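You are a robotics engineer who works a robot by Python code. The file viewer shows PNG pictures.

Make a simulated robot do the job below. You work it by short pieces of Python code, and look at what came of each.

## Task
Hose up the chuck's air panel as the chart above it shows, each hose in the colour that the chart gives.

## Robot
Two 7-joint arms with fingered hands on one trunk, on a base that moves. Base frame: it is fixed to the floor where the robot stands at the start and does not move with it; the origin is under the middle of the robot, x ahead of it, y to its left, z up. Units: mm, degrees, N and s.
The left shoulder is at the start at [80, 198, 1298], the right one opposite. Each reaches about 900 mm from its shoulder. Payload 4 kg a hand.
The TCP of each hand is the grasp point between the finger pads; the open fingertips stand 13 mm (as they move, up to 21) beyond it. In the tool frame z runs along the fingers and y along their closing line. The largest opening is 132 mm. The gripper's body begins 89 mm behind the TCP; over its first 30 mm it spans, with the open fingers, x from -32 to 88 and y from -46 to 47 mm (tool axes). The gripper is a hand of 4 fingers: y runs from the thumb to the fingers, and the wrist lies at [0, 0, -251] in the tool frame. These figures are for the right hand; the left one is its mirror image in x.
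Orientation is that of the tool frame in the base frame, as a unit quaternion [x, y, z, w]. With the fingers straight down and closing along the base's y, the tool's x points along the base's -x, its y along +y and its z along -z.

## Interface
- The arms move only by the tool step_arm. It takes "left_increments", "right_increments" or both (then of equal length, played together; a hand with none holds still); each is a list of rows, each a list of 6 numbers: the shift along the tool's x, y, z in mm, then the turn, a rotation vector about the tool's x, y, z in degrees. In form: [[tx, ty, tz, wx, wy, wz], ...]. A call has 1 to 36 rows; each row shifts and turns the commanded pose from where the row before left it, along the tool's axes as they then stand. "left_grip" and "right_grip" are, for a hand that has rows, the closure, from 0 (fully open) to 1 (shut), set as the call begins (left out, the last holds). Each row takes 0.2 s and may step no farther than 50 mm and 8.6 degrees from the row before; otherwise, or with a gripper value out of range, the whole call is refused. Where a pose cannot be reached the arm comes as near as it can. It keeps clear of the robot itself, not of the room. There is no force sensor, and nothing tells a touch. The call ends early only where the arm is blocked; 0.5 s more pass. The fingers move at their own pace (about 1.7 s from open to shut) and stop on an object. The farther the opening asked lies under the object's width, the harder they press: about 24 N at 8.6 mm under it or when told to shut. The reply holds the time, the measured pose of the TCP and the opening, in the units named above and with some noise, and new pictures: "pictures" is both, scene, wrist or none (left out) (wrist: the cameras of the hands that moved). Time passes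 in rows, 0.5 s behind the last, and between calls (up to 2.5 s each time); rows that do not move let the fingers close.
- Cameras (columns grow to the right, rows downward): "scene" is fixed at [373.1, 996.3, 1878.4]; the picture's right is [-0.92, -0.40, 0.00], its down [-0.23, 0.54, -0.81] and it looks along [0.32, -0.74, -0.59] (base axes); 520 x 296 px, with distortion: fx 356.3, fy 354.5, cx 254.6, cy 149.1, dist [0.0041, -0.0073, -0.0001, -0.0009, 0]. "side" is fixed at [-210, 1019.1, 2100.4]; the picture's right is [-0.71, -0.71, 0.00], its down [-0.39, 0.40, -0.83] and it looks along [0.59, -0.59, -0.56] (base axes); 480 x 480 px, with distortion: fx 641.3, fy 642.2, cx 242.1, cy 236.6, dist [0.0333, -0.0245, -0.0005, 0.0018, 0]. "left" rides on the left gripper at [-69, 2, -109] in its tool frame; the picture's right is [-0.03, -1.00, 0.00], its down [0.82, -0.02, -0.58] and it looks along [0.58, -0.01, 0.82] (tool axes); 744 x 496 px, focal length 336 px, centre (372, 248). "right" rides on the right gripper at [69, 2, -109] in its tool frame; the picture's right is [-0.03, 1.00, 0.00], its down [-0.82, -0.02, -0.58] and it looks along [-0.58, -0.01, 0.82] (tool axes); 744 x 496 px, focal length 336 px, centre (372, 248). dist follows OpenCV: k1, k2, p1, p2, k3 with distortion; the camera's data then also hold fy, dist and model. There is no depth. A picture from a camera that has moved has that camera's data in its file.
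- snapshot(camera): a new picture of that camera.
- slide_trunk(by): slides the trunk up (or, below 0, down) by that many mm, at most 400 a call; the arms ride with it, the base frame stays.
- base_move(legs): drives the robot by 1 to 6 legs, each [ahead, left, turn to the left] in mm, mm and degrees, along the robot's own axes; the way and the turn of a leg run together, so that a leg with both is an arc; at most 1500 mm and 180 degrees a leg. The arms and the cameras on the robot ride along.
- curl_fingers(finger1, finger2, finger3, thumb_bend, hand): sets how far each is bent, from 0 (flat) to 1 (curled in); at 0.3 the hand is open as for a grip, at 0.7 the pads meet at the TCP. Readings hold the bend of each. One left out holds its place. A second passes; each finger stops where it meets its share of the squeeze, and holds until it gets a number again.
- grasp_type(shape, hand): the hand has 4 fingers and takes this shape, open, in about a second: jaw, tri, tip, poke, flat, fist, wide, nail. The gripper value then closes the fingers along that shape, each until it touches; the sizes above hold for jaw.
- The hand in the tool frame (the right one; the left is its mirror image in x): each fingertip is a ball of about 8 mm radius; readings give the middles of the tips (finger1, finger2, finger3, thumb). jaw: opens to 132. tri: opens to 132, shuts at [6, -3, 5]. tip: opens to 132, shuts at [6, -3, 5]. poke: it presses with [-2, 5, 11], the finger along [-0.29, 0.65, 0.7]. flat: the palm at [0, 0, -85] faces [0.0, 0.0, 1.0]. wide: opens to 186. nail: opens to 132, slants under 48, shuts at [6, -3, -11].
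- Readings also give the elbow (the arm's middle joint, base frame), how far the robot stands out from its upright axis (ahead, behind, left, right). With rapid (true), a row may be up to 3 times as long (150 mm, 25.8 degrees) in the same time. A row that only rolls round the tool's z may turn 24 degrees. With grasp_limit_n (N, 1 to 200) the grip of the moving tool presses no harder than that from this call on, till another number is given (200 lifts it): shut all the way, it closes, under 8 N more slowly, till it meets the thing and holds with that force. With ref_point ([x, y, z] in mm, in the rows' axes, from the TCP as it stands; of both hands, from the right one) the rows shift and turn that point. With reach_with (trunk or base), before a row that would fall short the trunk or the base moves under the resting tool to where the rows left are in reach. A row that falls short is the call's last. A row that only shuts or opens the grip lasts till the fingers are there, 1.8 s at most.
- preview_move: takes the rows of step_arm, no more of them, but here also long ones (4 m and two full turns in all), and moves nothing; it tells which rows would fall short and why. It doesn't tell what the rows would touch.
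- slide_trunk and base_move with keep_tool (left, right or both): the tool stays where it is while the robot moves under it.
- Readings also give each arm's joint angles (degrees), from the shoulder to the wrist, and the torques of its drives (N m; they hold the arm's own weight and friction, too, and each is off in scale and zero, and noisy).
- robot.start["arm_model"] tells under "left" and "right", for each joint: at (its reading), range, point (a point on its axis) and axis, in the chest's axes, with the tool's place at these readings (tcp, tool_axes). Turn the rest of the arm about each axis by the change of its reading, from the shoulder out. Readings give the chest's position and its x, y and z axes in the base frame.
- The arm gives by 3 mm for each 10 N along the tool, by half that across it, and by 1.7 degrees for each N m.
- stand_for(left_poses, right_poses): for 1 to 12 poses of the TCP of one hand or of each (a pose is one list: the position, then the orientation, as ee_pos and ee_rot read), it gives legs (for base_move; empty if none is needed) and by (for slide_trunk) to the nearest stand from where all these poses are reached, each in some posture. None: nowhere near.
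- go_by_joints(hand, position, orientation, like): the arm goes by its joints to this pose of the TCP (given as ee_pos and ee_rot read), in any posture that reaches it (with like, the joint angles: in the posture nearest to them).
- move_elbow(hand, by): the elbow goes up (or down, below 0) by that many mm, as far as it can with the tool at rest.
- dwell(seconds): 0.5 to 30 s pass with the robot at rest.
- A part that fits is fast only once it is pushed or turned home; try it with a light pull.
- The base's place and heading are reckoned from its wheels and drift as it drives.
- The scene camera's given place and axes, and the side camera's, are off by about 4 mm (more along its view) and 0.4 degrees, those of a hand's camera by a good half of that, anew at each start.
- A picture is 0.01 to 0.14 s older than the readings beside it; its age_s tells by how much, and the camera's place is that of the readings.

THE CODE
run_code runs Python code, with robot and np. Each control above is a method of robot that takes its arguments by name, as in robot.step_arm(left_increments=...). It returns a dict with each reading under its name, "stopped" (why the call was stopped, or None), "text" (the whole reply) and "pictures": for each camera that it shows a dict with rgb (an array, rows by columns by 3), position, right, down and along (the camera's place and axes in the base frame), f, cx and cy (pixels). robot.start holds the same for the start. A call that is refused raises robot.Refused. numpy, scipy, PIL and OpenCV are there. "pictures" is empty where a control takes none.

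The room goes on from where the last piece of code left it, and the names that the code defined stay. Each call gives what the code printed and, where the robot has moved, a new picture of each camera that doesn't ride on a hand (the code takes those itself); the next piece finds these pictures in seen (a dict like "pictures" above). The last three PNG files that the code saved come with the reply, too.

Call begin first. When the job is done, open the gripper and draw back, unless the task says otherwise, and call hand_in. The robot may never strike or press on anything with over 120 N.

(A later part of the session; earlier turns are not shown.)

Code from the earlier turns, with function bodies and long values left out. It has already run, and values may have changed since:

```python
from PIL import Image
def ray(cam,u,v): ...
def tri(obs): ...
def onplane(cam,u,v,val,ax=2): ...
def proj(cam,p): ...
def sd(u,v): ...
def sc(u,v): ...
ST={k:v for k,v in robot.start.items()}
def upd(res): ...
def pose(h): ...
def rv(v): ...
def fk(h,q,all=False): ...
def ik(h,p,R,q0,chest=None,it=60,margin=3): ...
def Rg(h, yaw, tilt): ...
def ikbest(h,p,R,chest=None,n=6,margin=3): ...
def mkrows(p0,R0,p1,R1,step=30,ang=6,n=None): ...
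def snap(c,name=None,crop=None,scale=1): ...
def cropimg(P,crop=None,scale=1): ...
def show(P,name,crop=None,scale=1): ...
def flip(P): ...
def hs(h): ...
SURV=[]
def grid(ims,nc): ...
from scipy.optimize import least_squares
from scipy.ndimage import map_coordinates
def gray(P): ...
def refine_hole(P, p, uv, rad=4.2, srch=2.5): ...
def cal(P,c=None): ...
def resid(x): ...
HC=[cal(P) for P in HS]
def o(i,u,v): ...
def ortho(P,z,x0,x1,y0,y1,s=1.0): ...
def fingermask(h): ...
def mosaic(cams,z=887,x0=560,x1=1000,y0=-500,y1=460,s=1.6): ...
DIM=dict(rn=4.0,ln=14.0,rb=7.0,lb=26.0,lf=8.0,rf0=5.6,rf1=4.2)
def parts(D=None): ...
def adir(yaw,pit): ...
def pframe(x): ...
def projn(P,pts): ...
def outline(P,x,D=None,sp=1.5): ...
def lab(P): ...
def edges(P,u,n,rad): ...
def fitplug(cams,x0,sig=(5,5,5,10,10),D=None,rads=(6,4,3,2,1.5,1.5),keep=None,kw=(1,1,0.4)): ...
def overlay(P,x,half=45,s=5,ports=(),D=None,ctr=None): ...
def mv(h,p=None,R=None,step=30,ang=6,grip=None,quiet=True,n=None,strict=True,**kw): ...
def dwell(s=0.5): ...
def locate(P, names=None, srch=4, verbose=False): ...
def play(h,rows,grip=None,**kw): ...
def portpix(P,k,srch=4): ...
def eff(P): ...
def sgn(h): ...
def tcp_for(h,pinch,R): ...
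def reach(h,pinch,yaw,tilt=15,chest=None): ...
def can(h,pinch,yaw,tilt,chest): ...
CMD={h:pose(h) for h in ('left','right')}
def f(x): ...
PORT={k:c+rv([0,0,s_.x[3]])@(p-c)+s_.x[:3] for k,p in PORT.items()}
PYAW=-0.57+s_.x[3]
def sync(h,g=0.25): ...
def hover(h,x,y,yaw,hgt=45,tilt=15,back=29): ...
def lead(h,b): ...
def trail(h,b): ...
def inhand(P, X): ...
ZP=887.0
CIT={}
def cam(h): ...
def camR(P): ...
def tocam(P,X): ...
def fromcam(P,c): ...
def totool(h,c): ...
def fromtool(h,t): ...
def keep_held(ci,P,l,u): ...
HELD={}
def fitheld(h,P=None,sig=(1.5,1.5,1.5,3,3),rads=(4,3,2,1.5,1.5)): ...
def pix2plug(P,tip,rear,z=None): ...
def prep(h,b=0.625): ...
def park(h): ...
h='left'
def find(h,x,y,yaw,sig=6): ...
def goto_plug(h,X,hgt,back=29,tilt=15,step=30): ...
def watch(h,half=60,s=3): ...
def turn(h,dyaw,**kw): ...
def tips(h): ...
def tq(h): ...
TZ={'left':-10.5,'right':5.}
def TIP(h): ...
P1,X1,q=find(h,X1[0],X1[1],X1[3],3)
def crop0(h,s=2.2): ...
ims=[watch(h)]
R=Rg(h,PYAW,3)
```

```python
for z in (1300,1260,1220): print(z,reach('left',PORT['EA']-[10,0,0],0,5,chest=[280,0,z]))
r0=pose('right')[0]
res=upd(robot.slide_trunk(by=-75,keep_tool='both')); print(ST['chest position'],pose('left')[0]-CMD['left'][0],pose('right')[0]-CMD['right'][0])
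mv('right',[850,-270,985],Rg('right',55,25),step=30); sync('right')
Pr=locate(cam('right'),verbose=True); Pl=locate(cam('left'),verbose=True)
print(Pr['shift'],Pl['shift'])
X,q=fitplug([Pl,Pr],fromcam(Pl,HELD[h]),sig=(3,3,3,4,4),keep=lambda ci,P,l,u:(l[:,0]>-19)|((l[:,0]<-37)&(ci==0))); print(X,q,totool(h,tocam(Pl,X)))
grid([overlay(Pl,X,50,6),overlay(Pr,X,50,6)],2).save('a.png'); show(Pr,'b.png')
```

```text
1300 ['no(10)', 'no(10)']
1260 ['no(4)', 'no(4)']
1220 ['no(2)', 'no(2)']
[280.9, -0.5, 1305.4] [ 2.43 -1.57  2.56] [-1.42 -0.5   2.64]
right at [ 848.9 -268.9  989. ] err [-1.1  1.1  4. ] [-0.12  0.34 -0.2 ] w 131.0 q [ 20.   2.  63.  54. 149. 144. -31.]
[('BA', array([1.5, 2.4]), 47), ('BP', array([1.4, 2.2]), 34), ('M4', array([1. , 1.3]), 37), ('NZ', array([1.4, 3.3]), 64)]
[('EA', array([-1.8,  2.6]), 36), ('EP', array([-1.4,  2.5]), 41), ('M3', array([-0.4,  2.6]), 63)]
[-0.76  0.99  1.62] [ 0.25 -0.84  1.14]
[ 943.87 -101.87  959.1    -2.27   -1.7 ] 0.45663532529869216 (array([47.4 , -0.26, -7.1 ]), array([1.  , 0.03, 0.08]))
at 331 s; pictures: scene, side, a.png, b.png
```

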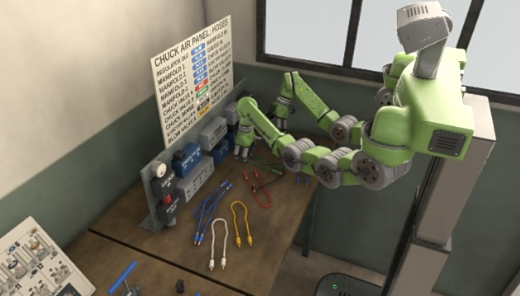

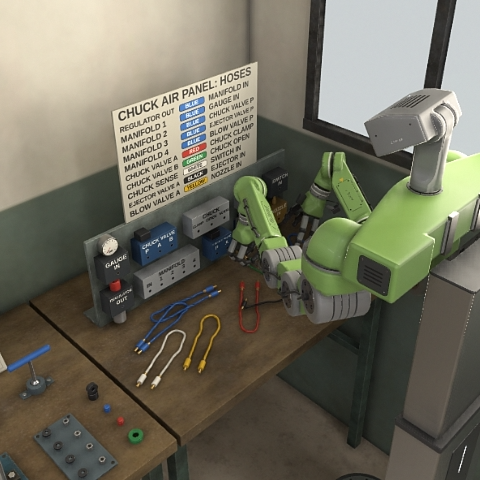

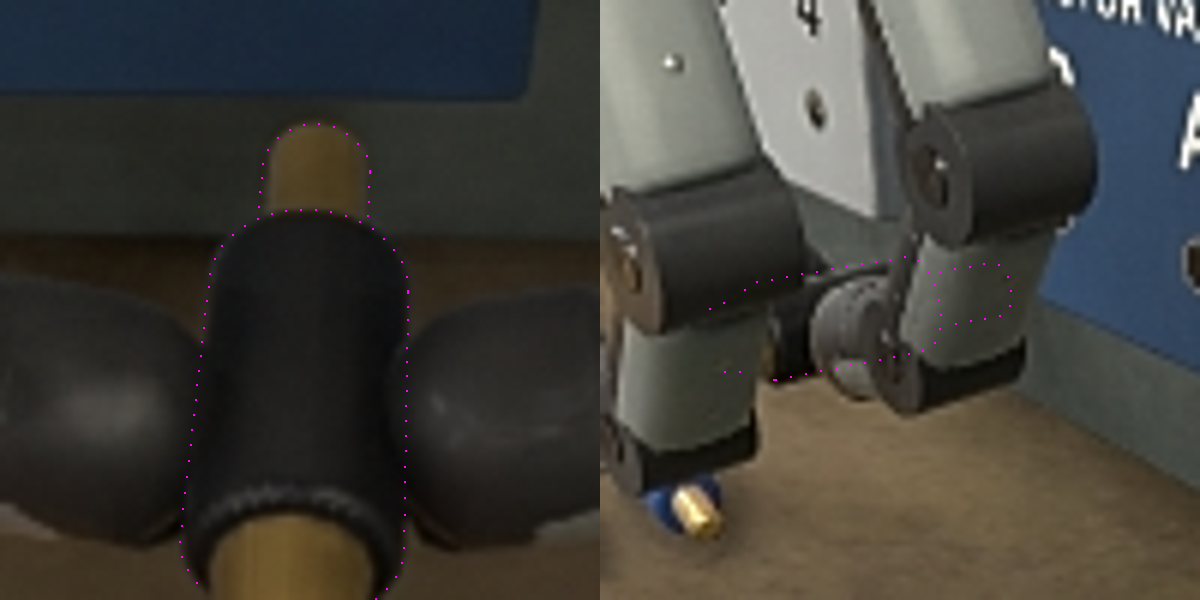

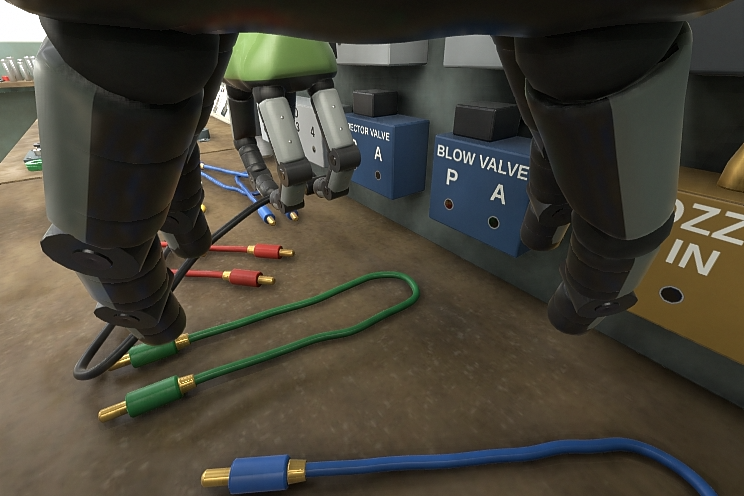

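```python
sync('left',0.5); sync('right',0.5)
mv(h,CMD[h][0]+[-25,0,0]); turn(h,-50,ang=5)
mv('right',[880,-290,975],Rg('right',70,28),step=30); sync('right')
dwell()
Pr=locate(cam('right'),verbose=True,srch=5); Pl=locate(cam('left'),verbose=True,srch=5)
print(Pr['shift'],Pl['shift'])
X,q=fitplug([Pl,Pr],fromcam(Pl,HELD[h]),sig=(3,3,3,4,4),keep=lambda ci,P,l,u:(l[:,0]>-19)|((l[:,0]<-37)&(ci==0))); print(X,q,totool(h,tocam(Pl,X)))
grid([overlay(Pl,X,50,7),overlay(Pr,X,35,10)],2).save('a.png'); grid([Pl['rgb'],Pr['rgb']],2).save('b.png')
```

```text
[('BA', array([1.8, 1.1]), 51), ('BP', array([1.6, 1. ]), 35), ('M3', array([1.3, 0.6]), 27), ('M4', array([1.3, 0.7]), 28), ('NZ', array([2.7, 2. ]), 61)]
[('BP', array([-4.2,  0.7]), 28)]
[-0.47  0.4   0.54] [-1.73 -1.69  0.25]
[ 907.77 -126.12  958.82  -51.5    -2.07] 0.5082606569609859 (array([47.51, -0.57, -6.46]), array([1.  , 0.02, 0.09]))
at 338 s; pictures: scene, side, a.png, b.png
```

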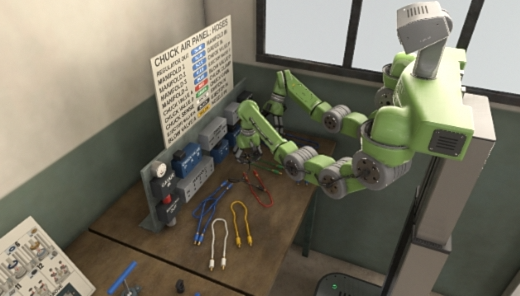

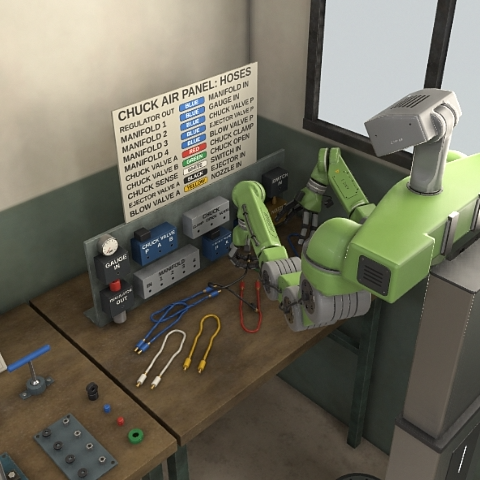

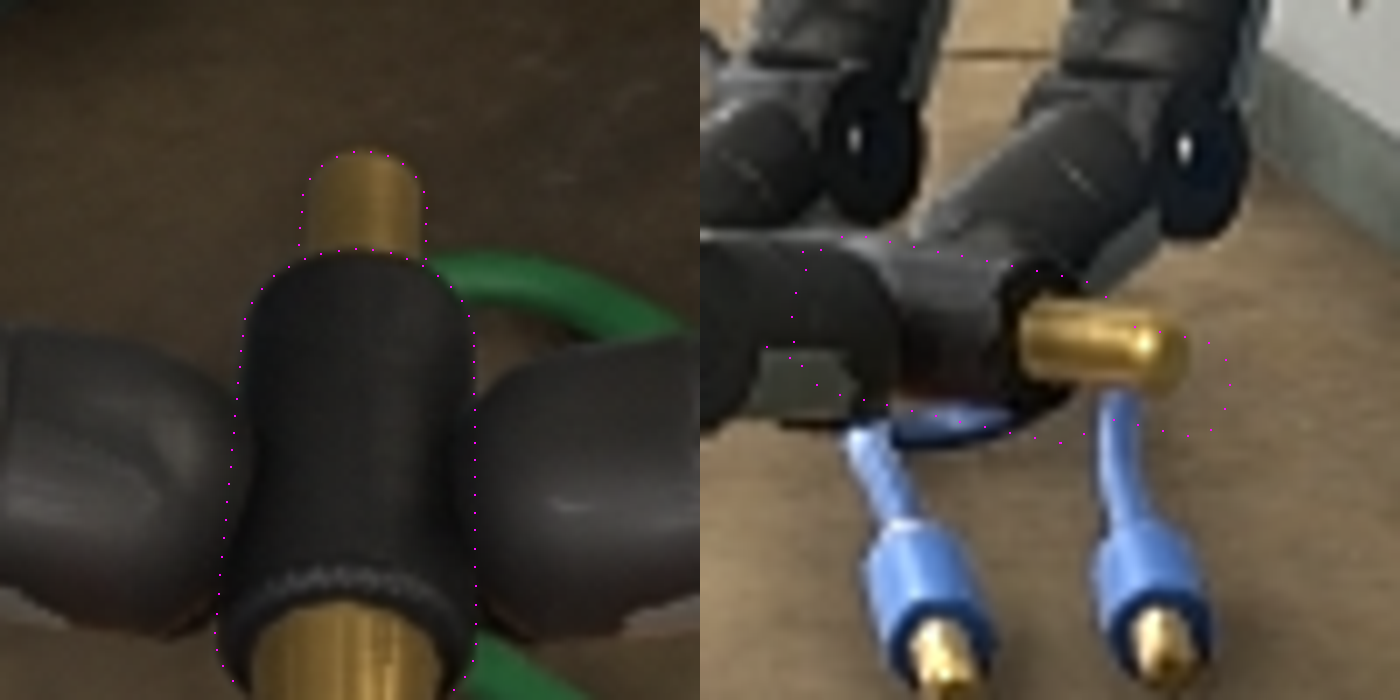

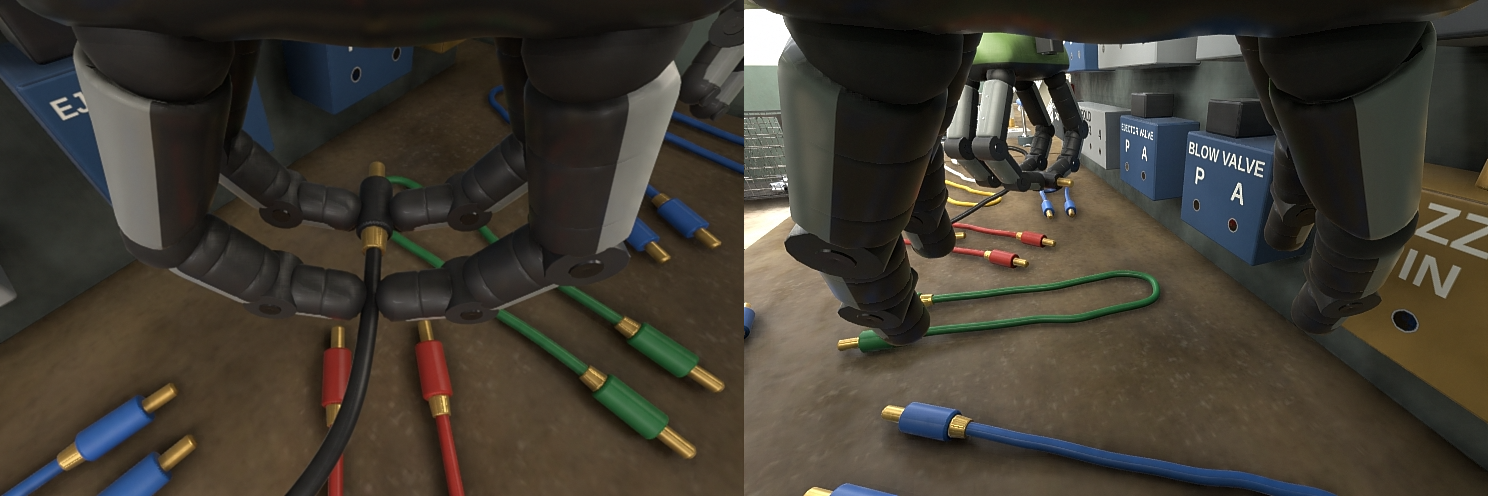

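```python
cases=[(Pl,(174,386),(62,462)),(Pl,(722,388),(620,320)),(Pl,(695,456),(586,372)),(Pl,(718,245),(655,195)),(HC[0],(104,412),(185,373)),(HC[0],(111,483),(199,429)),(HC[5],(522,464),(590,442)),(HC[4],(254,430),(325,412)),(cal(SURV[8]),(236,472),(326,452)),(cal(SURV[12]),(527,397),(455,388)),(cal(SURV[4]),(300,417),(226,482)),(cal(SURV[3]),(191,402),(102,430))]
XS=[]
for P,a,b in cases:
    x,y,yaw=pix2plug(P,a,b); X_,q=fitplug([P],[x,y,ZP,yaw,0],sig=(5,5,0.05,10,0.05)); XS.append(X_)
names=['rn','ln','rb','lb','lf','rf0','rf1']
def fitdims(D):
    dat=[]
    for (P,_,_),X_ in zip(cases,XS):
        l,n,k=outline(P,X_,D); u=projn(P,X_[:3]+l@pframe(X_).T); ok=(u[:,0]>3)&(u[:,0]<740)&(u[:,1]>3)&(u[:,1]<492); l,n,k,u=l[ok],n[ok],k[ok],u[ok]
        t,g=edges(P,u,n,2.); dat.append((P,l,n,k,u+n*t[:,None],np.clip(g/15,0,1)))
    def deform(l,k,d):
        l=l.copy(); s=-l[:,0]; r=np.hypot(l[:,1],l[:,2]); a=D['ln']; b=a+D['lb']
        s2=s+np.interp(s,[0,1,a-.5,a+1,b-1,b,b+D['lf']],[0,0,d[1],d[1],d[1]+d[3],d[1]+d[3],d[1]+d[3]+d[4]])
        dr=np.where(k==0,d[0],np.where(k==1,d[2],np.interp(s,[b,b+D['lf']],[d[5],d[6]]))); l[:,0]=-s2; l[:,1:]*=((r+dr)/r)[:,None]; return l
    def f(z):
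        r=[]
        for i,(P,l,n,k,e,w) in enumerate(dat):
            X_=XS[i]+[z[7+3*i],z[8+3*i],0,z[9+3*i],0]; r.append(((projn(P,X_[:3]+deform(l,k,z[:7])@pframe(X_).T)-e)*n).sum(1)*w)
        return np.r_[np.concatenate(r),z[:7]*0.3]
    z=least_squares(f,np.zeros(7+3*len(dat)),loss='cauchy',f_scale=0.4).x
    for i in range(len(XS)): XS[i]=XS[i]+[z[7+3*i],z[8+3*i],0,z[9+3*i],0]
    return {k:round(D[k]+z[j],2) for j,k in enumerate(names)}
D=dict(DIM)
for _ in range(4): D=fitdims(D); print(D)
grid([overlay(c[0],X_,65,2.7,D=D) for c,X_ in zip(cases,XS)],4).save('a.png')
```

```text
{'rn': np.float64(3.55), 'ln': np.float64(13.64), 'rb': np.float64(6.99), 'lb': np.float64(25.75), 'lf': np.float64(8.19), 'rf0': np.float64(5.14), 'rf1': np.float64(4.12)}
{'rn': np.float64(3.4), 'ln': np.float64(13.47), 'rb': np.float64(6.99), 'lb': np.float64(25.67), 'lf': np.float64(8.14), 'rf0': np.float64(5.03), 'rf1': np.float64(4.11)}
{'rn': np.float64(3.35), 'ln': np.float64(13.39), 'rb': np.float64(6.99), 'lb': np.float64(25.65), 'lf': np.float64(8.1), 'rf0': np.float64(4.99), 'rf1': np.float64(4.12)}
{'rn': np.float64(3.33), 'ln': np.float64(13.36), 'rb': np.float64(6.99), 'lb': np.float64(25.63), 'lf': np.float64(8.06), 'rf0': np.float64(5.0), 'rf1': np.float64(4.11)}
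at 338 s; pictures: a.png
```

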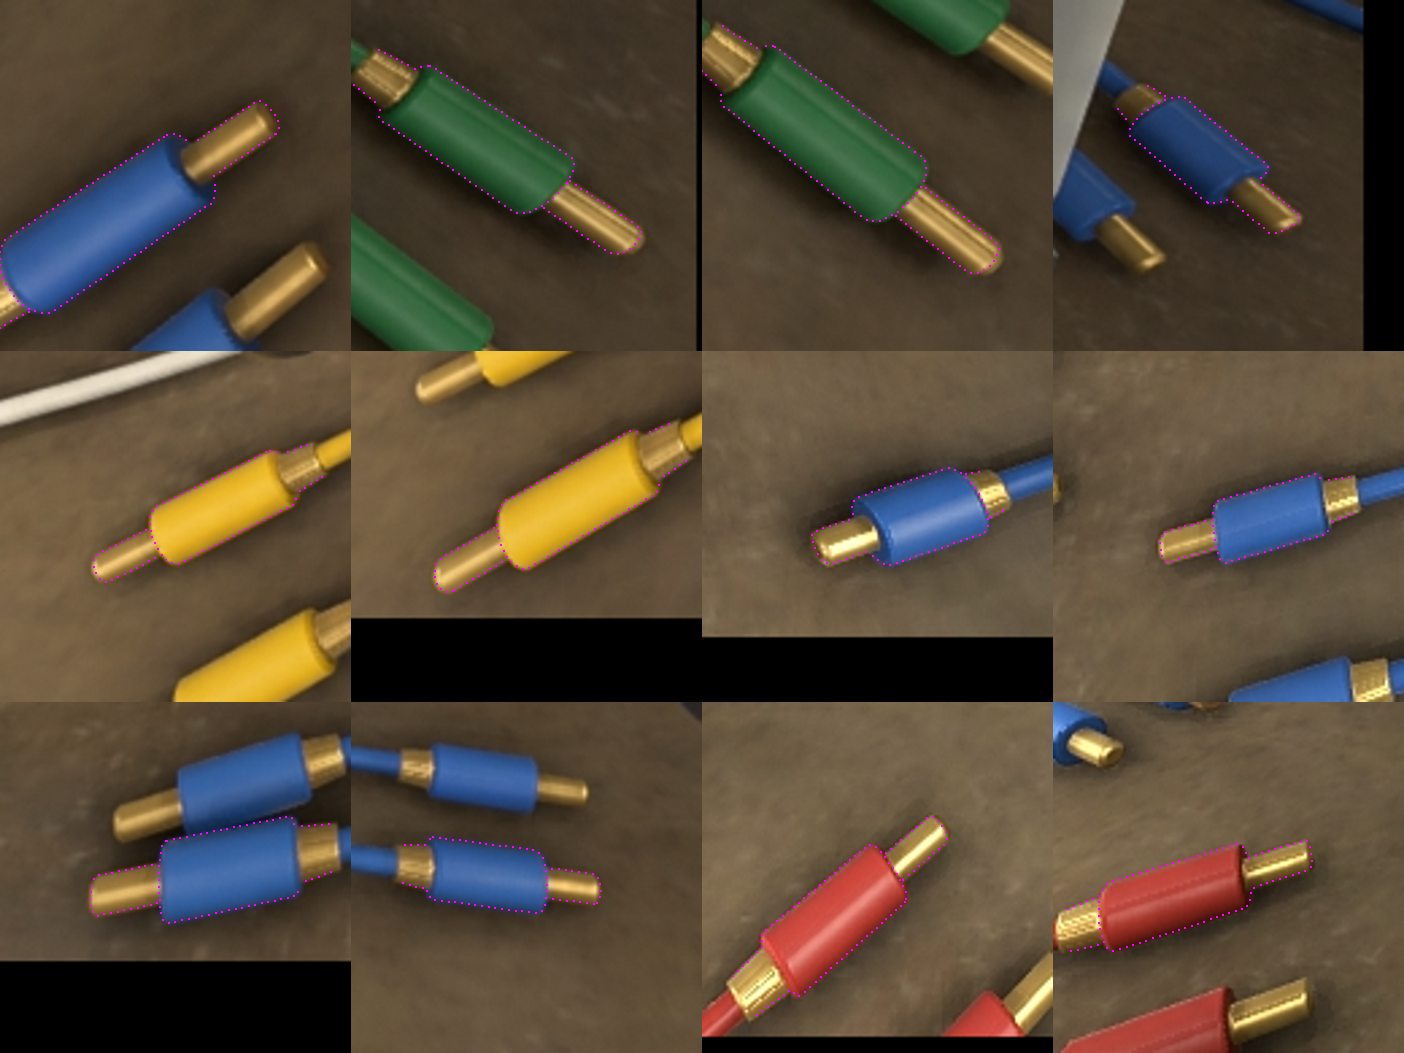

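```python
DIM.update(rn=3.4,ln=13.5,rb=7.0,lb=25.7,lf=8.1,rf0=5.0,rf1=4.1)
X0=fromcam(Pl,fromtool(h,(np.array([45.,-0.5,-10.]),np.array([1.,0.02,0.02]))))
Xa,q=fitplug([Pl],X0,sig=(3,3,3,4,4),keep=keep_held); print(Xa,q,totool(h,tocam(Pl,Xa)))
Xb,q=fitplug([Pl,Pr],X0,sig=(3,3,3,4,4),keep=lambda ci,P,l,u:(l[:,0]>-19)|((l[:,0]<-37)&(ci==0))); print(Xb,q,totool(h,tocam(Pl,Xb)))
grid([overlay(Pl,Xb,50,7),overlay(Pr,Xb,35,10)],2).save('a.png')
```

```text
[ 907.01 -125.33  960.44  -51.62    1.18] 0.6203266377348712 (array([46.51, -0.48, -8.14]), array([1.  , 0.02, 0.03]))
[ 905.96 -124.09  961.6   -51.65    0.77] 0.5694682407925148 (array([44.95, -0.45, -9.38]), array([1.  , 0.02, 0.04]))
at 338 s; pictures: a.png
```

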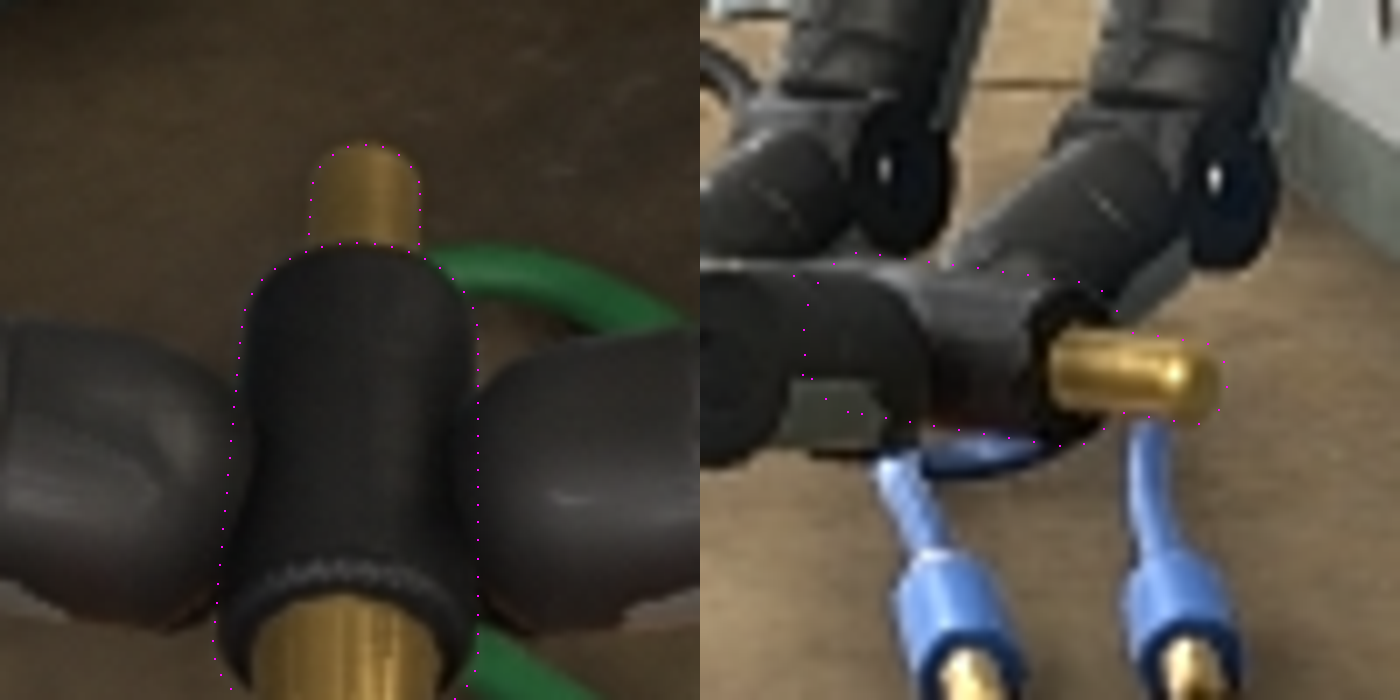

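```python
def fitplug(cams,x0,sig=(5,5,5,10,10),D=None,rads=(6,4,3,2,1.5,1.5),keep=None,kw=(1,1,0.4),extra=None):
    x0=np.array(x0,float); x=x0.copy(); sig=np.array(sig,float)
    for rad in rads:
        dat=[]
        for ci,P in enumerate(cams):
            l,n,k=outline(P,x,D); u=projn(P,x[:3]+l@pframe(x).T); ok=(u[:,0]>3)&(u[:,0]<740)&(u[:,1]>3)&(u[:,1]<492)
            if keep is not None: ok&=keep(ci,P,l,u)
            l,n,k,u=l[ok],n[ok],k[ok],u[ok]
            if len(l)==0: continue
            t,g=edges(P,u,n,rad); dat.append((P,l,n,u+n*t[:,None],np.clip(g/12,0,1)*np.array(kw)[k]))
        def res_(x):
            F=pframe(x); r=[(((projn(P,x[:3]+l@F.T)-e)*n).sum(1)) for P,l,n,e,w in dat]; return np.concatenate(r)
        w0=np.concatenate([d[4] for d in dat])
        for _ in range(4):
            r=res_(x); J=np.array([(res_(x+np.eye(5)[i]*0.02)-r)/0.02 for i in range(5)]).T
            w=w0/(1+(r/(0.3*rad))**2)/4; A=J.T@(J*w[:,None])+np.diag(1/sig**2); b=J.T@(w*r)+(x-x0)/sig**2
            if extra is not None:
                e=extra(x); Je=np.array([(extra(x+np.eye(5)[i]*0.02)-e)/0.02 for i in range(5)]).T; A+=Je.T@Je; b+=Je.T@e
            x=x-np.linalg.solve(A,b)
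    r=res_(x); return x,float((w0*(np.abs(r)<0.6)).sum()/len(r))
def heldinfo(h,c):
    t,a=totool(h,c); s=(t[0]-TIP(h)[0])/a[0]; m=t-s*a
    return s,m[1],m[2],np.degrees(np.arcsin(a[2])),np.degrees(np.arcsin(a[1]))
def fitheld(h,P=None,sig=(3,3,3,4,4),rads=(4,3,2,1.5,1.5),c0=None,smin=0):
    P=P or cam(h); c0=c0 or HELD[h]; s0=heldinfo(h,c0)[0]
    keep=lambda ci,P,l,u: ((-l[:,0]<s0-12)|(-l[:,0]>s0+5))&(-l[:,0]>=smin)
    X,q=fitplug([P],fromcam(P,c0),sig=sig,keep=keep,rads=rads,extra=lambda x:np.array([(heldinfo(h,tocam(P,x))[2]-TZ[h])/0.2]))
    return P,X,q
def watch(h,half=55,s=4,ports=(),P=None,rads=(6,4,3,2,1.5)):
    P,X,q=fitheld(h,P,rads=rads); c=tocam(P,X)
    if q>0.35: HELD[h]=c
    print('held q %.2f'%q,'s %.1f y %.1f z %.1f droop %.1f side %.1f'%heldinfo(h,c),'| X',X); return overlay(P,X,half,s,ports=[PORT[k] for k in ports],ctr=X[:3]-8*adir(X[3],X[4]))
HELD[h]=tocam(Pl,Xb)
park('right')
def Rins(h,tilt,roll=0,dyaw=0): return rv([0,0,PYAW+dyaw])@rv([roll,0,0])@Rg(h,0,tilt)
def NRM(): return adir(PYAW,0)
R=Rins(h,8); mv(h,tcp_for(h,PORT['EA']-[27+70,0,-5],R),R,step=15,ang=5)
a={k:pose(k)[0] for k in CMD}; res=upd(robot.base_move(legs=[[30,0,0]])); print(ST['chest position'],ST['robot x, y, heading'])
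for k in CMD:
    print(k,pose(k)[0]-a[k]); CMD[k]=pose(k)
def place_tip(h,target,R,**kw):
    t,a=totool(h,HELD[h]); mv(h,target-R@t,R,**kw)
place_tip(h,PORT['EA']-25*NRM(),R,step=10); sync(h,0.5)
P=locate(cam(h),verbose=True,srch=8); print(P['shift']); watch(h,P=P,ports=['EA']).save('a.png')
```

```text
[313.8, -0.9, 1307.1] [306.7, 3.4, -0.2]
left [32.3 -1.  -1.4]
right [33.1  0.8  0.1]
[('EA', array([ 0.5, -1.4]), 34), ('EP', array([ 1. , -1.3]), 44), ('M3', array([ 2.5, -0.7]), 70)]
[-1.17  0.18 -0.03]
held q 0.50 s 26.9 y -1.2 z -10.5 droop 3.3 side 1.6 | X [956.36 -99.47 955.01  -2.2    4.75]
at 348 s; pictures: scene, side, a.png
```

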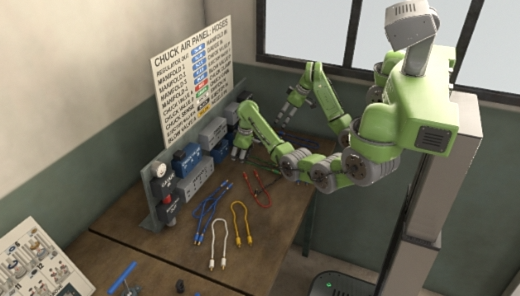

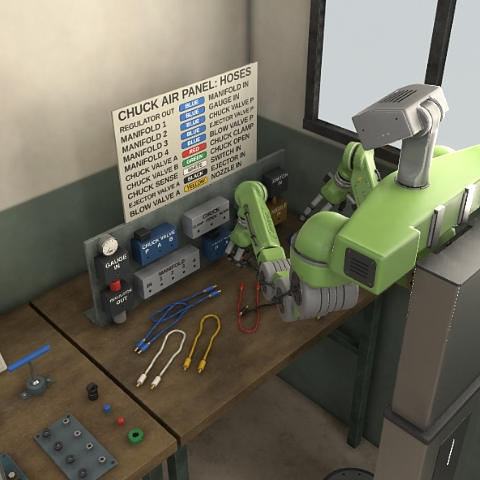

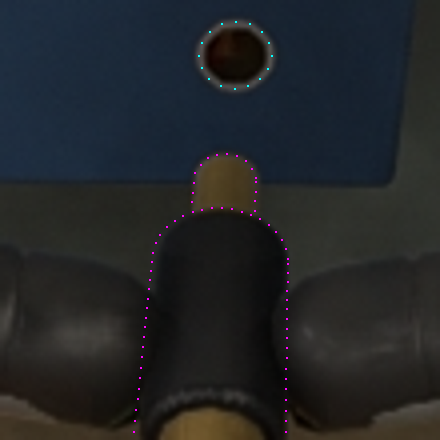

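```python
def relocate(h,srch=4,names=None,verbose=False):
    P=locate(cam(h),srch=srch,names=names,verbose=verbose); R=camR(P)@CIT[h][1].T; CMD[h]=(P['position']-R@CIT[h][0],R); return P
def tipnow(h): t,a=totool(h,HELD[h]); p,R=CMD[h]; return p+R@t,R@a
def align(h,k,R,gap=11,n=4,tol=0.45,dz=0,names=None):
    tg=PORT[k]-gap*NRM()+[0,0,dz]
    for i in range(n):
        place_tip(h,tg,R,step=8); P=relocate(h,names=names); e=tipnow(h)[0]-tg; print('align',k,'err',e,'ports',P['nports'])
        if np.hypot(e[1],e[2])<tol: break
    return P
P=relocate(h,srch=6)
R=Rins(h,9,dyaw=1.5)
P=align(h,'EA',R); ims=[watch(h,P=P,ports=['EA'])]
for g in (2,-4):
    place_tip(h,PORT['EA']-g*NRM(),R,step=3); P=locate(cam(h),names=['EP','M3','M4']); print(P['shift'],tq(h))
    P_,X,q=fitheld(h,P,smin=7); print(q,heldinfo(h,tocam(P,X)),X[:3]-PORT['EA'],X[3:]); ims.append(overlay(P,X,55,4,ports=[PORT['EA']],ctr=X[:3]-8*adir(X[3],X[4])))
grid(ims,3).save('a.png')
```

```text
align EA err [0.32 0.33 0.26] ports 4
held q 0.49 s 27.1 y -1.2 z -10.5 droop 3.7 side 1.6 | X [ 972.51 -100.29  954.81   -0.66    5.32]
[-1.18 -0.66  0.56] [ 0.33 14.69 17.49  7.22 -0.1   0.11 -0.13]
0.31758524670203525 (np.float64(27.289522900273973), np.float64(-1.1188902986234983), np.float64(-10.493474944703555), np.float64(4.9826475222851805), np.float64(1.4819978243892002)) [-2.92 -0.46 -0.05] [-0.22  4.01]
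[0. 0. 0.] [ 2.04 16.41 17.51  7.2  -0.3  -0.52 -0.05]
0.30313957148790366 (np.float64(27.267588505067682), np.float64(-1.2145625747686235), np.float64(-10.495789552323012), np.float64(4.357081413105906), np.float64(1.563199874140908)) [ 4.24  0.01 -0.29] [-0.56  4.64]
at 351 s; pictures: scene, side, a.png
```

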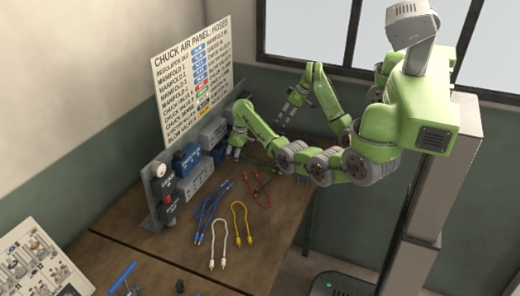

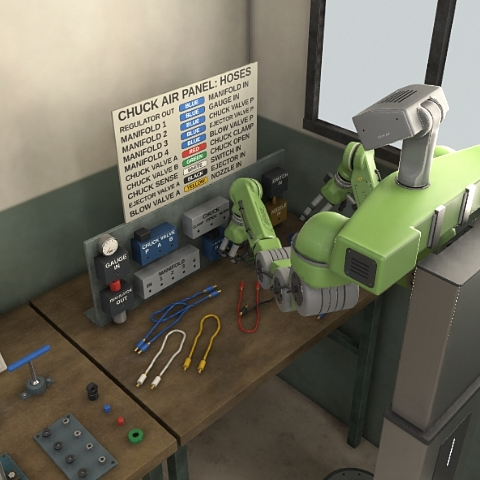

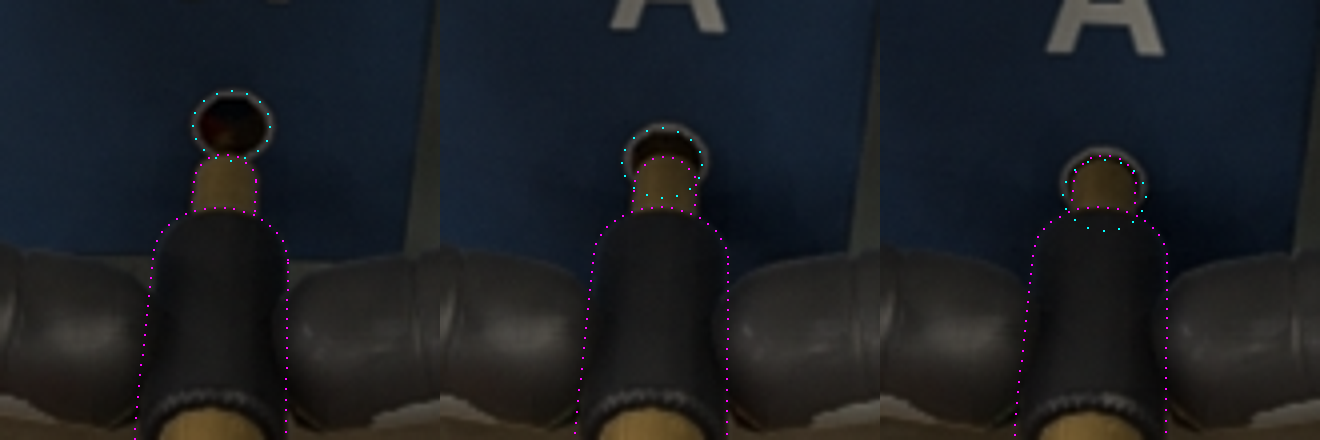

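```python
def jac(h):
    tp,TR,Pj,A=fk(h,ST[h+'_joint angles'],True); c=tp+TR@TIP(h); return np.cross(A,c-Pj)/1000.
def force(h,t0,t1=None):
    # force that the hand puts on the room, from the change of the torques
    t1=tq(h) if t1 is None else t1; w=1/np.array([.5,.6,.6,.4,.12,.12,.1]); J=jac(h)
    return np.linalg.lstsq(J*w[:,None],(t1-np.array(t0))*w,rcond=None)[0]
print(jac(h)); print(force(h,[0.33,14.69,17.49,7.22,-0.1,0.11,-0.13]))
def ring_top(P,k,srch=5):
    g=gray(P); a=np.radians(np.linspace(-5,185,24)); p=PORT[k]; c=proj(P,p)
    circ=projn(P,p+4.05*np.c_[0*a,np.cos(a),np.sin(a)])-c; best=c
    for st,rg_ in ((0.5,srch),(0.1,0.5)):
        d=np.arange(-rg_,rg_+1e-6,st); U,V=np.meshgrid(best[0]+d,best[1]+d); U=U.ravel();V=V.ravel()
        f=lambda s: map_coordinates(g,[V[:,None]+s*circ[:,1],U[:,None]+s*circ[:,0]],order=1,mode='nearest')
        sc_=(f(1.12)-f(0.88)).mean(1); j=sc_.argmax(); best=np.array([U[j],V[j]])
    return best,sc_[j]
def bright(I,g=0.6): return Image.fromarray((255*(np.array(I)/255.)**g).astype(np.uint8))
P=cam(h); b,s=ring_top(P,'EA'); print(b,s,proj(P,PORT['EA']),onplane(P,*b,PORT['EA'][2],2)-PORT['EA'])
bright(cropimg(P,(345,135,410,200),12)).save('a.png'); bright(cropimg(P)).save('b.png')
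```

```text
[[ 0.3   0.57  0.  ]
 [ 0.3  -0.18  0.64]
 [ 0.21 -0.12  0.51]
 [ 0.16 -0.09  0.35]
 [-0.11 -0.21 -0.03]
 [-0.2  -0.03 -0.05]
 [-0.    0.02 -0.  ]]
[ 3.39 -0.2  -0.53]
[376.25 170.17] 31.435256392616136 [376.65 172.67] [1.94 0.23 0.  ]
at 351 s; pictures: a.png, b.png
```

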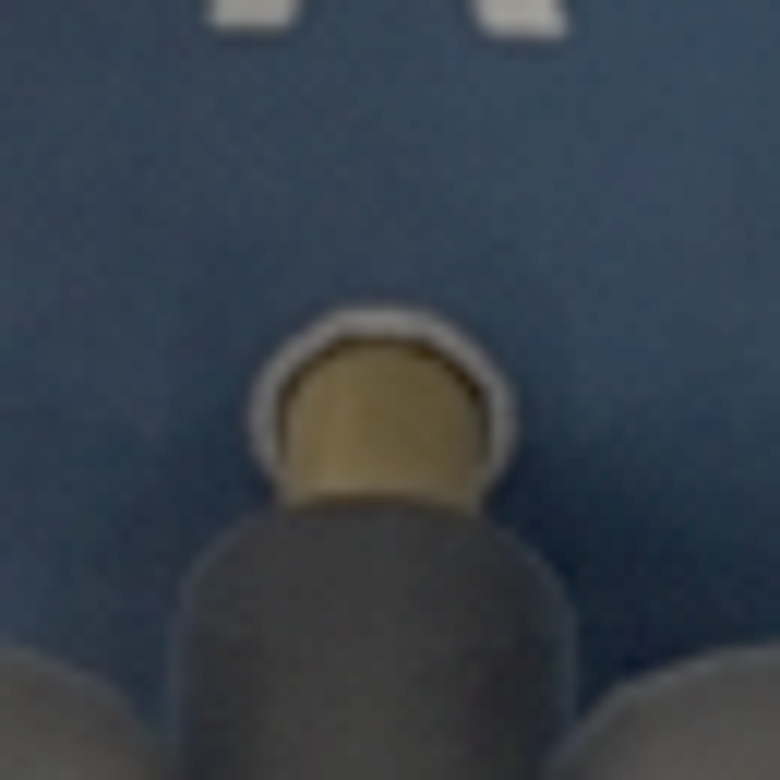

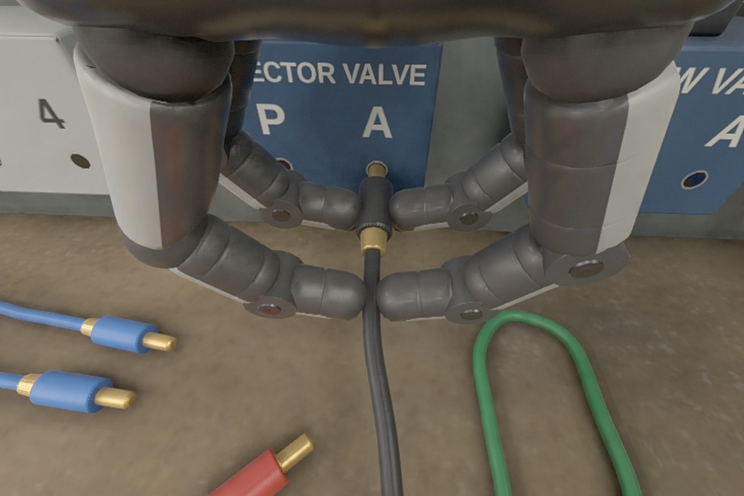

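```python
T0=np.array([0.33,14.69,17.49,7.22,-0.1,0.11,-0.13])
def seat(h,k,half=40,s=4):
    # depth of the nipple, from the port's rim and the plug's body in the same picture
    P=cam(h); b,sc_=ring_top(P,k,srch=7); d=onplane(P,*b,PORT[k][2],2)-PORT[k]
    P['position']=P['position']-d
    P_,X,q=fitheld(h,P,smin=13,rads=(5,4,3,2,1.5)); c=tocam(P,X)
    if q>0.25: HELD[h]=c
    dep=(X[:3]-PORT[k])@NRM()
    print('%s depth %.1f lag %.1f dy %.1f rim %.0f | q %.2f'%(k,dep,d[0],d[1],sc_,q),'s %.1f y %.1f z %.1f droop %.1f side %.1f'%heldinfo(h,c),'pit %.1f'%X[4],'F',force(h,T0))
    return bright(overlay(P,X,half,s,ports=[PORT[k]],ctr=X[:3]-16*adir(X[3],X[4]))),dep
ims=[]
for i in range(4):
    mv(h,CMD[h][0]+1.5*NRM()); ims.append(seat(h,'EA')[0])
grid(ims,4).save('a.png')
```

```text
EA depth 3.9 lag 1.5 dy 0.6 rim 30 | q 0.33 s 27.0 y -1.2 z -10.5 droop 4.9 side 1.2 pit 4.1 F [ 4.91 -0.48  0.41]
EA depth 3.6 lag 3.4 dy 0.5 rim 36 | q 0.34 s 27.0 y -1.1 z -10.5 droop 5.4 side 1.4 pit 3.6 F [6.38 0.45 0.8 ]
EA depth 4.3 lag 4.1 dy 0.6 rim 32 | q 0.34 s 26.9 y -1.1 z -10.5 droop 5.6 side 1.3 pit 3.4 F [7.5  0.65 0.86]
left at [ 945.9 -102.2  938.9] err [-4.07 -0.2  -0.14] [-0.11 -0.18  0.36] w 5.2 q [-30.  53.   5.  48. 135. 119.  80.]
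EA depth 4.9 lag 4.8 dy 0.8 rim 34 | q 0.34 s 26.6 y -1.2 z -10.5 droop 5.8 side 1.0 pit 3.2 F [8.35 0.87 1.97]
at 352 s; pictures: scene, side, a.png
```

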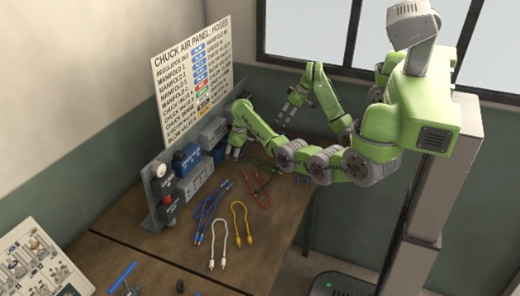

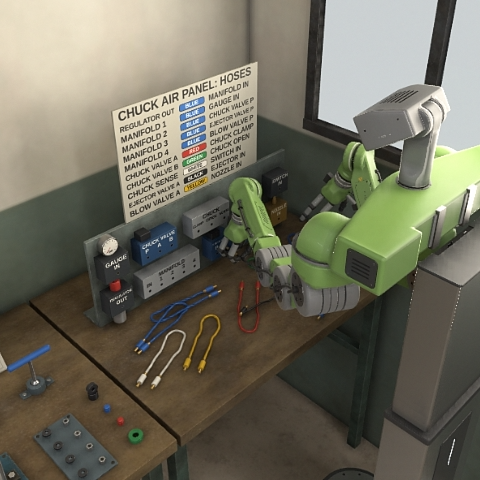

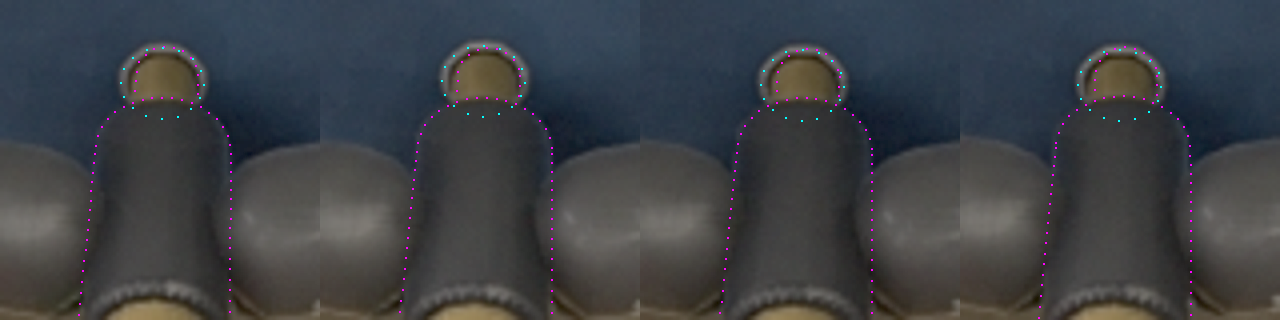

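```python
ims=[]
play(h,[[0]*6]*3,grip=1.0,grasp_limit_n=14); print(tips(h).ravel()); ims.append(seat(h,'EA')[0])
for d in [(0,0,1),(0,0,1),(0,1,0),(0,-2,0),(0,1,0)]:
    mv(h,CMD[h][0]+d); ims.append(seat(h,'EA')[0])
grid(ims,6).save('a.png')
```

```text
[-17.8   8.3  -9.6  17.6  10.9 -12.   17.3 -13.1 -12.1 -18.1  -8.7 -10.8]
EA depth 7.9 lag 2.6 dy 0.5 rim 35 | q 0.36 s 27.5 y -1.5 z -10.5 droop 6.0 side 1.4 pit 3.0 F [5.93 0.55 0.9 ]
EA depth 7.1 lag 3.4 dy 0.4 rim 33 | q 0.31 s 27.5 y -1.4 z -10.5 droop 6.6 side 1.7 pit 2.4 F [4.62 1.07 1.31]
EA depth 5.8 lag 4.5 dy 0.6 rim 29 | q 0.32 s 27.3 y -1.4 z -10.5 droop 7.5 side 1.7 pit 1.5 F [ 6.26 -0.43  0.47]
EA depth 6.2 lag 4.2 dy 1.4 rim 31 | q 0.30 s 27.4 y -1.4 z -10.5 droop 8.1 side 1.8 pit 0.9 F [6.86 0.55 0.52]
EA depth 7.0 lag 3.5 dy -0.1 rim 29 | q 0.28 s 27.4 y -1.4 z -10.5 droop 8.9 side 1.7 pit 0.1 F [ 4.99 -0.58  2.5 ]
EA depth 6.9 lag 3.6 dy 1.1 rim 27 | q 0.30 s 27.5 y -1.5 z -10.5 droop 9.3 side 1.2 pit -0.3 F [ 6.15 -1.23  1.55]
at 355 s; pictures: scene, side, a.png
```

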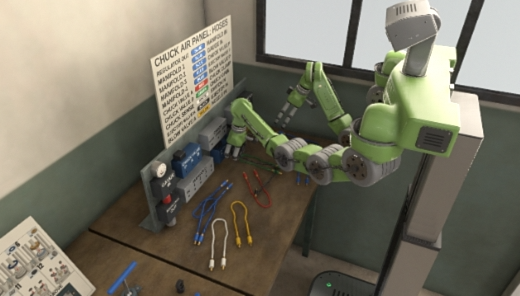

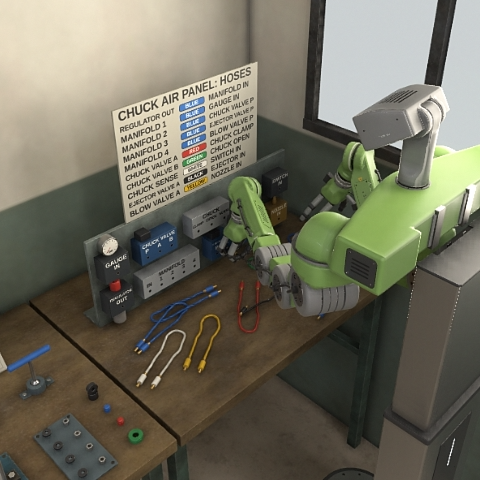

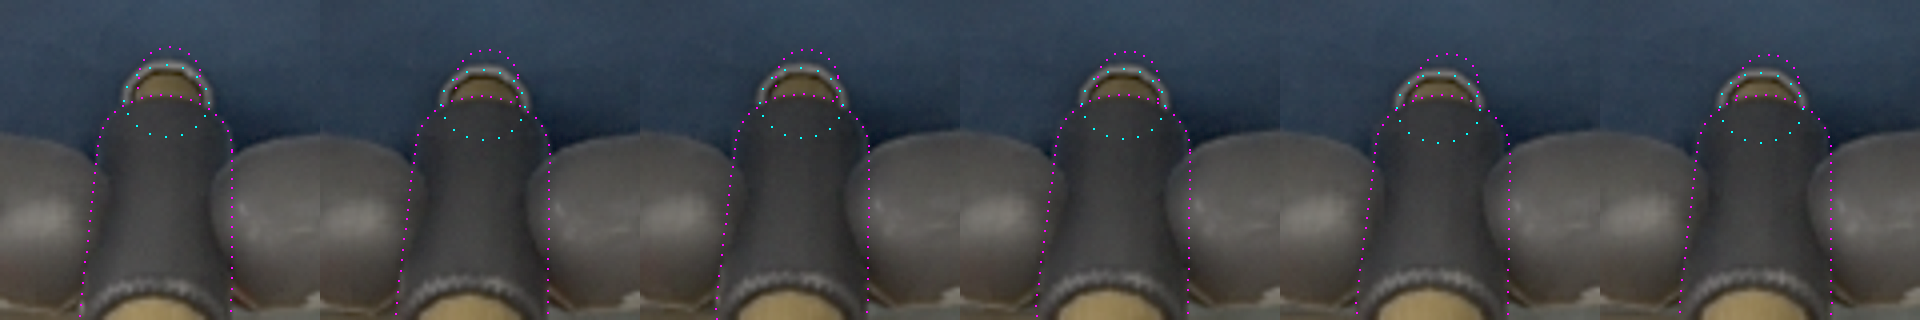

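```python
def pinch(h): p,R=CMD[h]; return p+R@TIP(h)
R=Rins(h,14,dyaw=1.5); mv(h,tcp_for(h,pinch(h),R),R,ang=2); ims=[seat(h,'EA')[0]]
for i in range(5):
    mv(h,CMD[h][0]+2*NRM()); ims.append(seat(h,'EA')[0])
grid(ims,6).save('a.png')
```

```text
EA depth 7.8 lag 3.5 dy 0.7 rim 30 | q 0.35 s 28.3 y -1.4 z -10.5 droop 8.7 side 1.3 pit 5.3 F [ 3.04 -0.13  0.7 ]
left at [ 948.8 -101.8  939.9] err [-4.38  0.2   0.22] [0.19 0.11 0.28] w 5.1 q [-31.  48.   6.  53. 133. 118.  81.]
EA depth 7.6 lag 5.5 dy 0.9 rim 26 | q 0.31 s 28.1 y -1.6 z -10.5 droop 8.3 side 1.3 pit 5.7 F [ 7.16 -0.98  0.62]
left at [ 950.2 -102.6  939.5] err [-4.98 -0.58 -0.18] [ 0.17 -0.01  0.39] w 5.1 q [-31.  48.   6.  52. 133. 117.  82.]
EA depth 10.6 lag 4.3 dy -0.3 rim 7 | q 0.36 s 28.0 y -1.5 z -10.5 droop 8.1 side 2.0 pit 5.9 F [ 9.2  -1.08  1.77]
left at [ 951.3 -101.8  940.1] err [-5.88  0.23  0.42] [ 0.06 -0.01  0.38] w 5.6 q [-31.  49.   6.  52. 134. 116.  82.]
EA depth 11.5 lag 5.4 dy 0.2 rim 6 | q 0.29 s 28.0 y -1.7 z -10.5 droop 8.0 side 2.1 pit 6.0 F [11.46 -1.67  2.69]
left at [ 950.6 -103.4  939.3] err [-8.58 -1.35 -0.38] [ 0.06 -0.01  0.38] w 5.6 q [-31.  49.   6.  52. 134. 116.  82.]
EA depth 12.5 lag 6.0 dy -2.6 rim 4 | q 0.31 s 27.6 y -1.7 z -10.5 droop 8.1 side 2.4 pit 5.8 F [13.96 -1.19  1.65]
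left at [ 957.1 -102.9  940. ] err [-4.08 -0.83  0.32] [ 0.06 -0.02  0.38] w 5.5 q [-31.  50.   5.  51. 134. 115.  83.]
EA depth 25.7 lag -5.3 dy -3.1 rim 4 | q 0.15 s 27.5 y -1.5 z -10.5 droop 8.5 side 2.7 pit 5.5 F [11.65 -0.7   0.98]
at 359 s; pictures: scene, side, a.png
```

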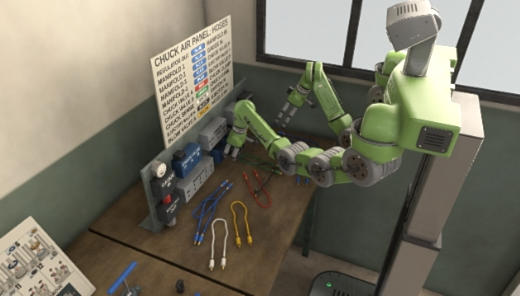

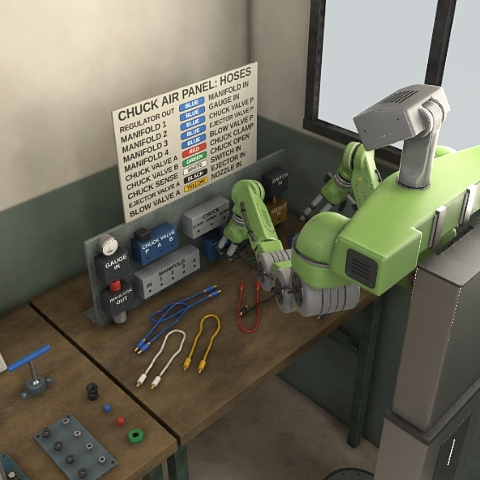

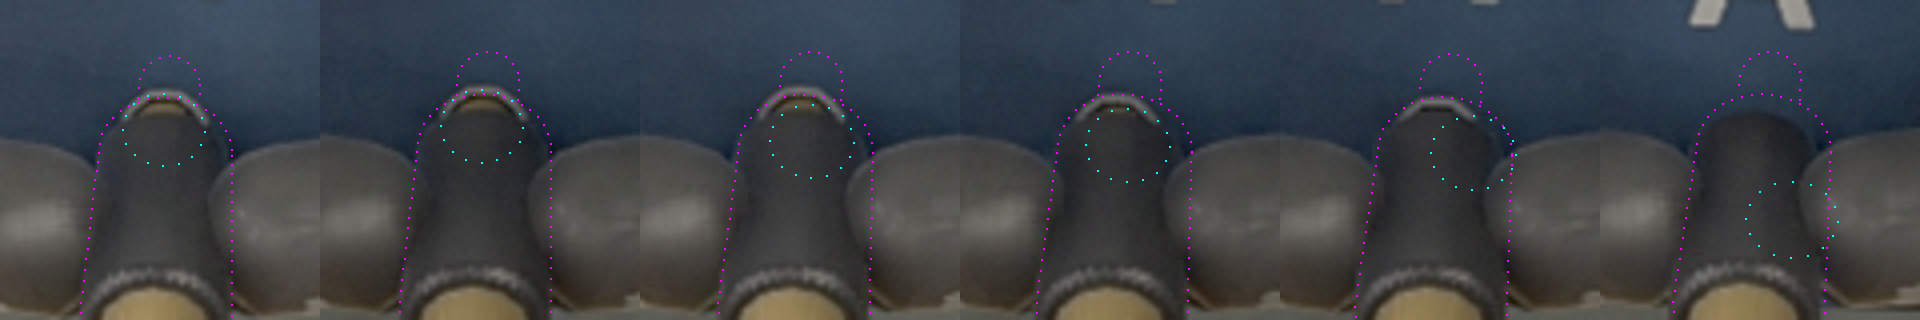

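```python
def rd(h): p,R=pose(h); return p+R@TIP(h)
def stat(h,k,lab_=''):
    P=locate(cam(h),srch=9,names=[n for n in PORT if n!=k and n not in DONE]); R=camR(P)@CIT[h][1].T; pc=P['position']-R@CIT[h][0]+R@TIP(h)
    print(lab_,'pinch from face: cmd %.1f read %.1f cam %.1f (%d)'%((PORT[k]-pinch(h))@NRM(),(PORT[k]-rd(h))@NRM(),(PORT[k]-pc)@NRM(),P['nports']),'F',force(h,T0)); return P
DONE=[]
stat(h,'EA')
for d in (2,2,-6,-4,-3,-2):
    mv(h,CMD[h][0]+d*NRM()); stat(h,'EA',d)
mv(h,CMD[h][0]+4*NRM()); stat(h,'EA')
bright(crop0(h)).save('a.png')
```

```text
pinch from face: cmd 6.9 read 11.0 cam 9.5 (1) F [11.65 -0.7   0.98]
left at [ 957.2 -103.   940.2] err [-5.98 -0.92  0.52] [ 0.06 -0.02  0.38] w 5.5 q [-31.  51.   5.  50. 135. 115.  83.]
2 pinch from face: cmd 4.9 read 10.9 cam 4.9 (0) F [12.13 -1.54  1.76]
left at [ 957.4 -102.9  940.1] err [-7.78 -0.8   0.42] [ 0.06 -0.02  0.38] w 5.6 q [-31.  51.   4.  50. 135. 114.  83.]
2 pinch from face: cmd 2.9 read 10.7 cam 2.9 (0) F [13.8  -0.57  1.67]
-6 pinch from face: cmd 8.9 read 11.2 cam 11.7 (2) F [ 7.    0.05 -0.36]
-4 pinch from face: cmd 12.9 read 12.0 cam 12.7 (2) F [ 1.38 -0.75 -1.32]
-3 pinch from face: cmd 15.9 read 13.6 cam 13.6 (2) F [-3.86 -0.89 -3.31]
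left at [ 954.6 -101.3  940.1] err [4.42 0.67 0.42] [ 0.19 -0.02  0.28] w 5.1 q [-31.  48.   7.  53. 133. 118.  81.]
-2 pinch from face: cmd 17.9 read 13.5 cam 14.7 (2) F [-5.32 -1.27 -2.84]
 pinch from face: cmd 13.9 read 13.0 cam 14.3 (2) F [ 0.99 -1.14 -1.22]
at 363 s; pictures: scene, side, a.png
```

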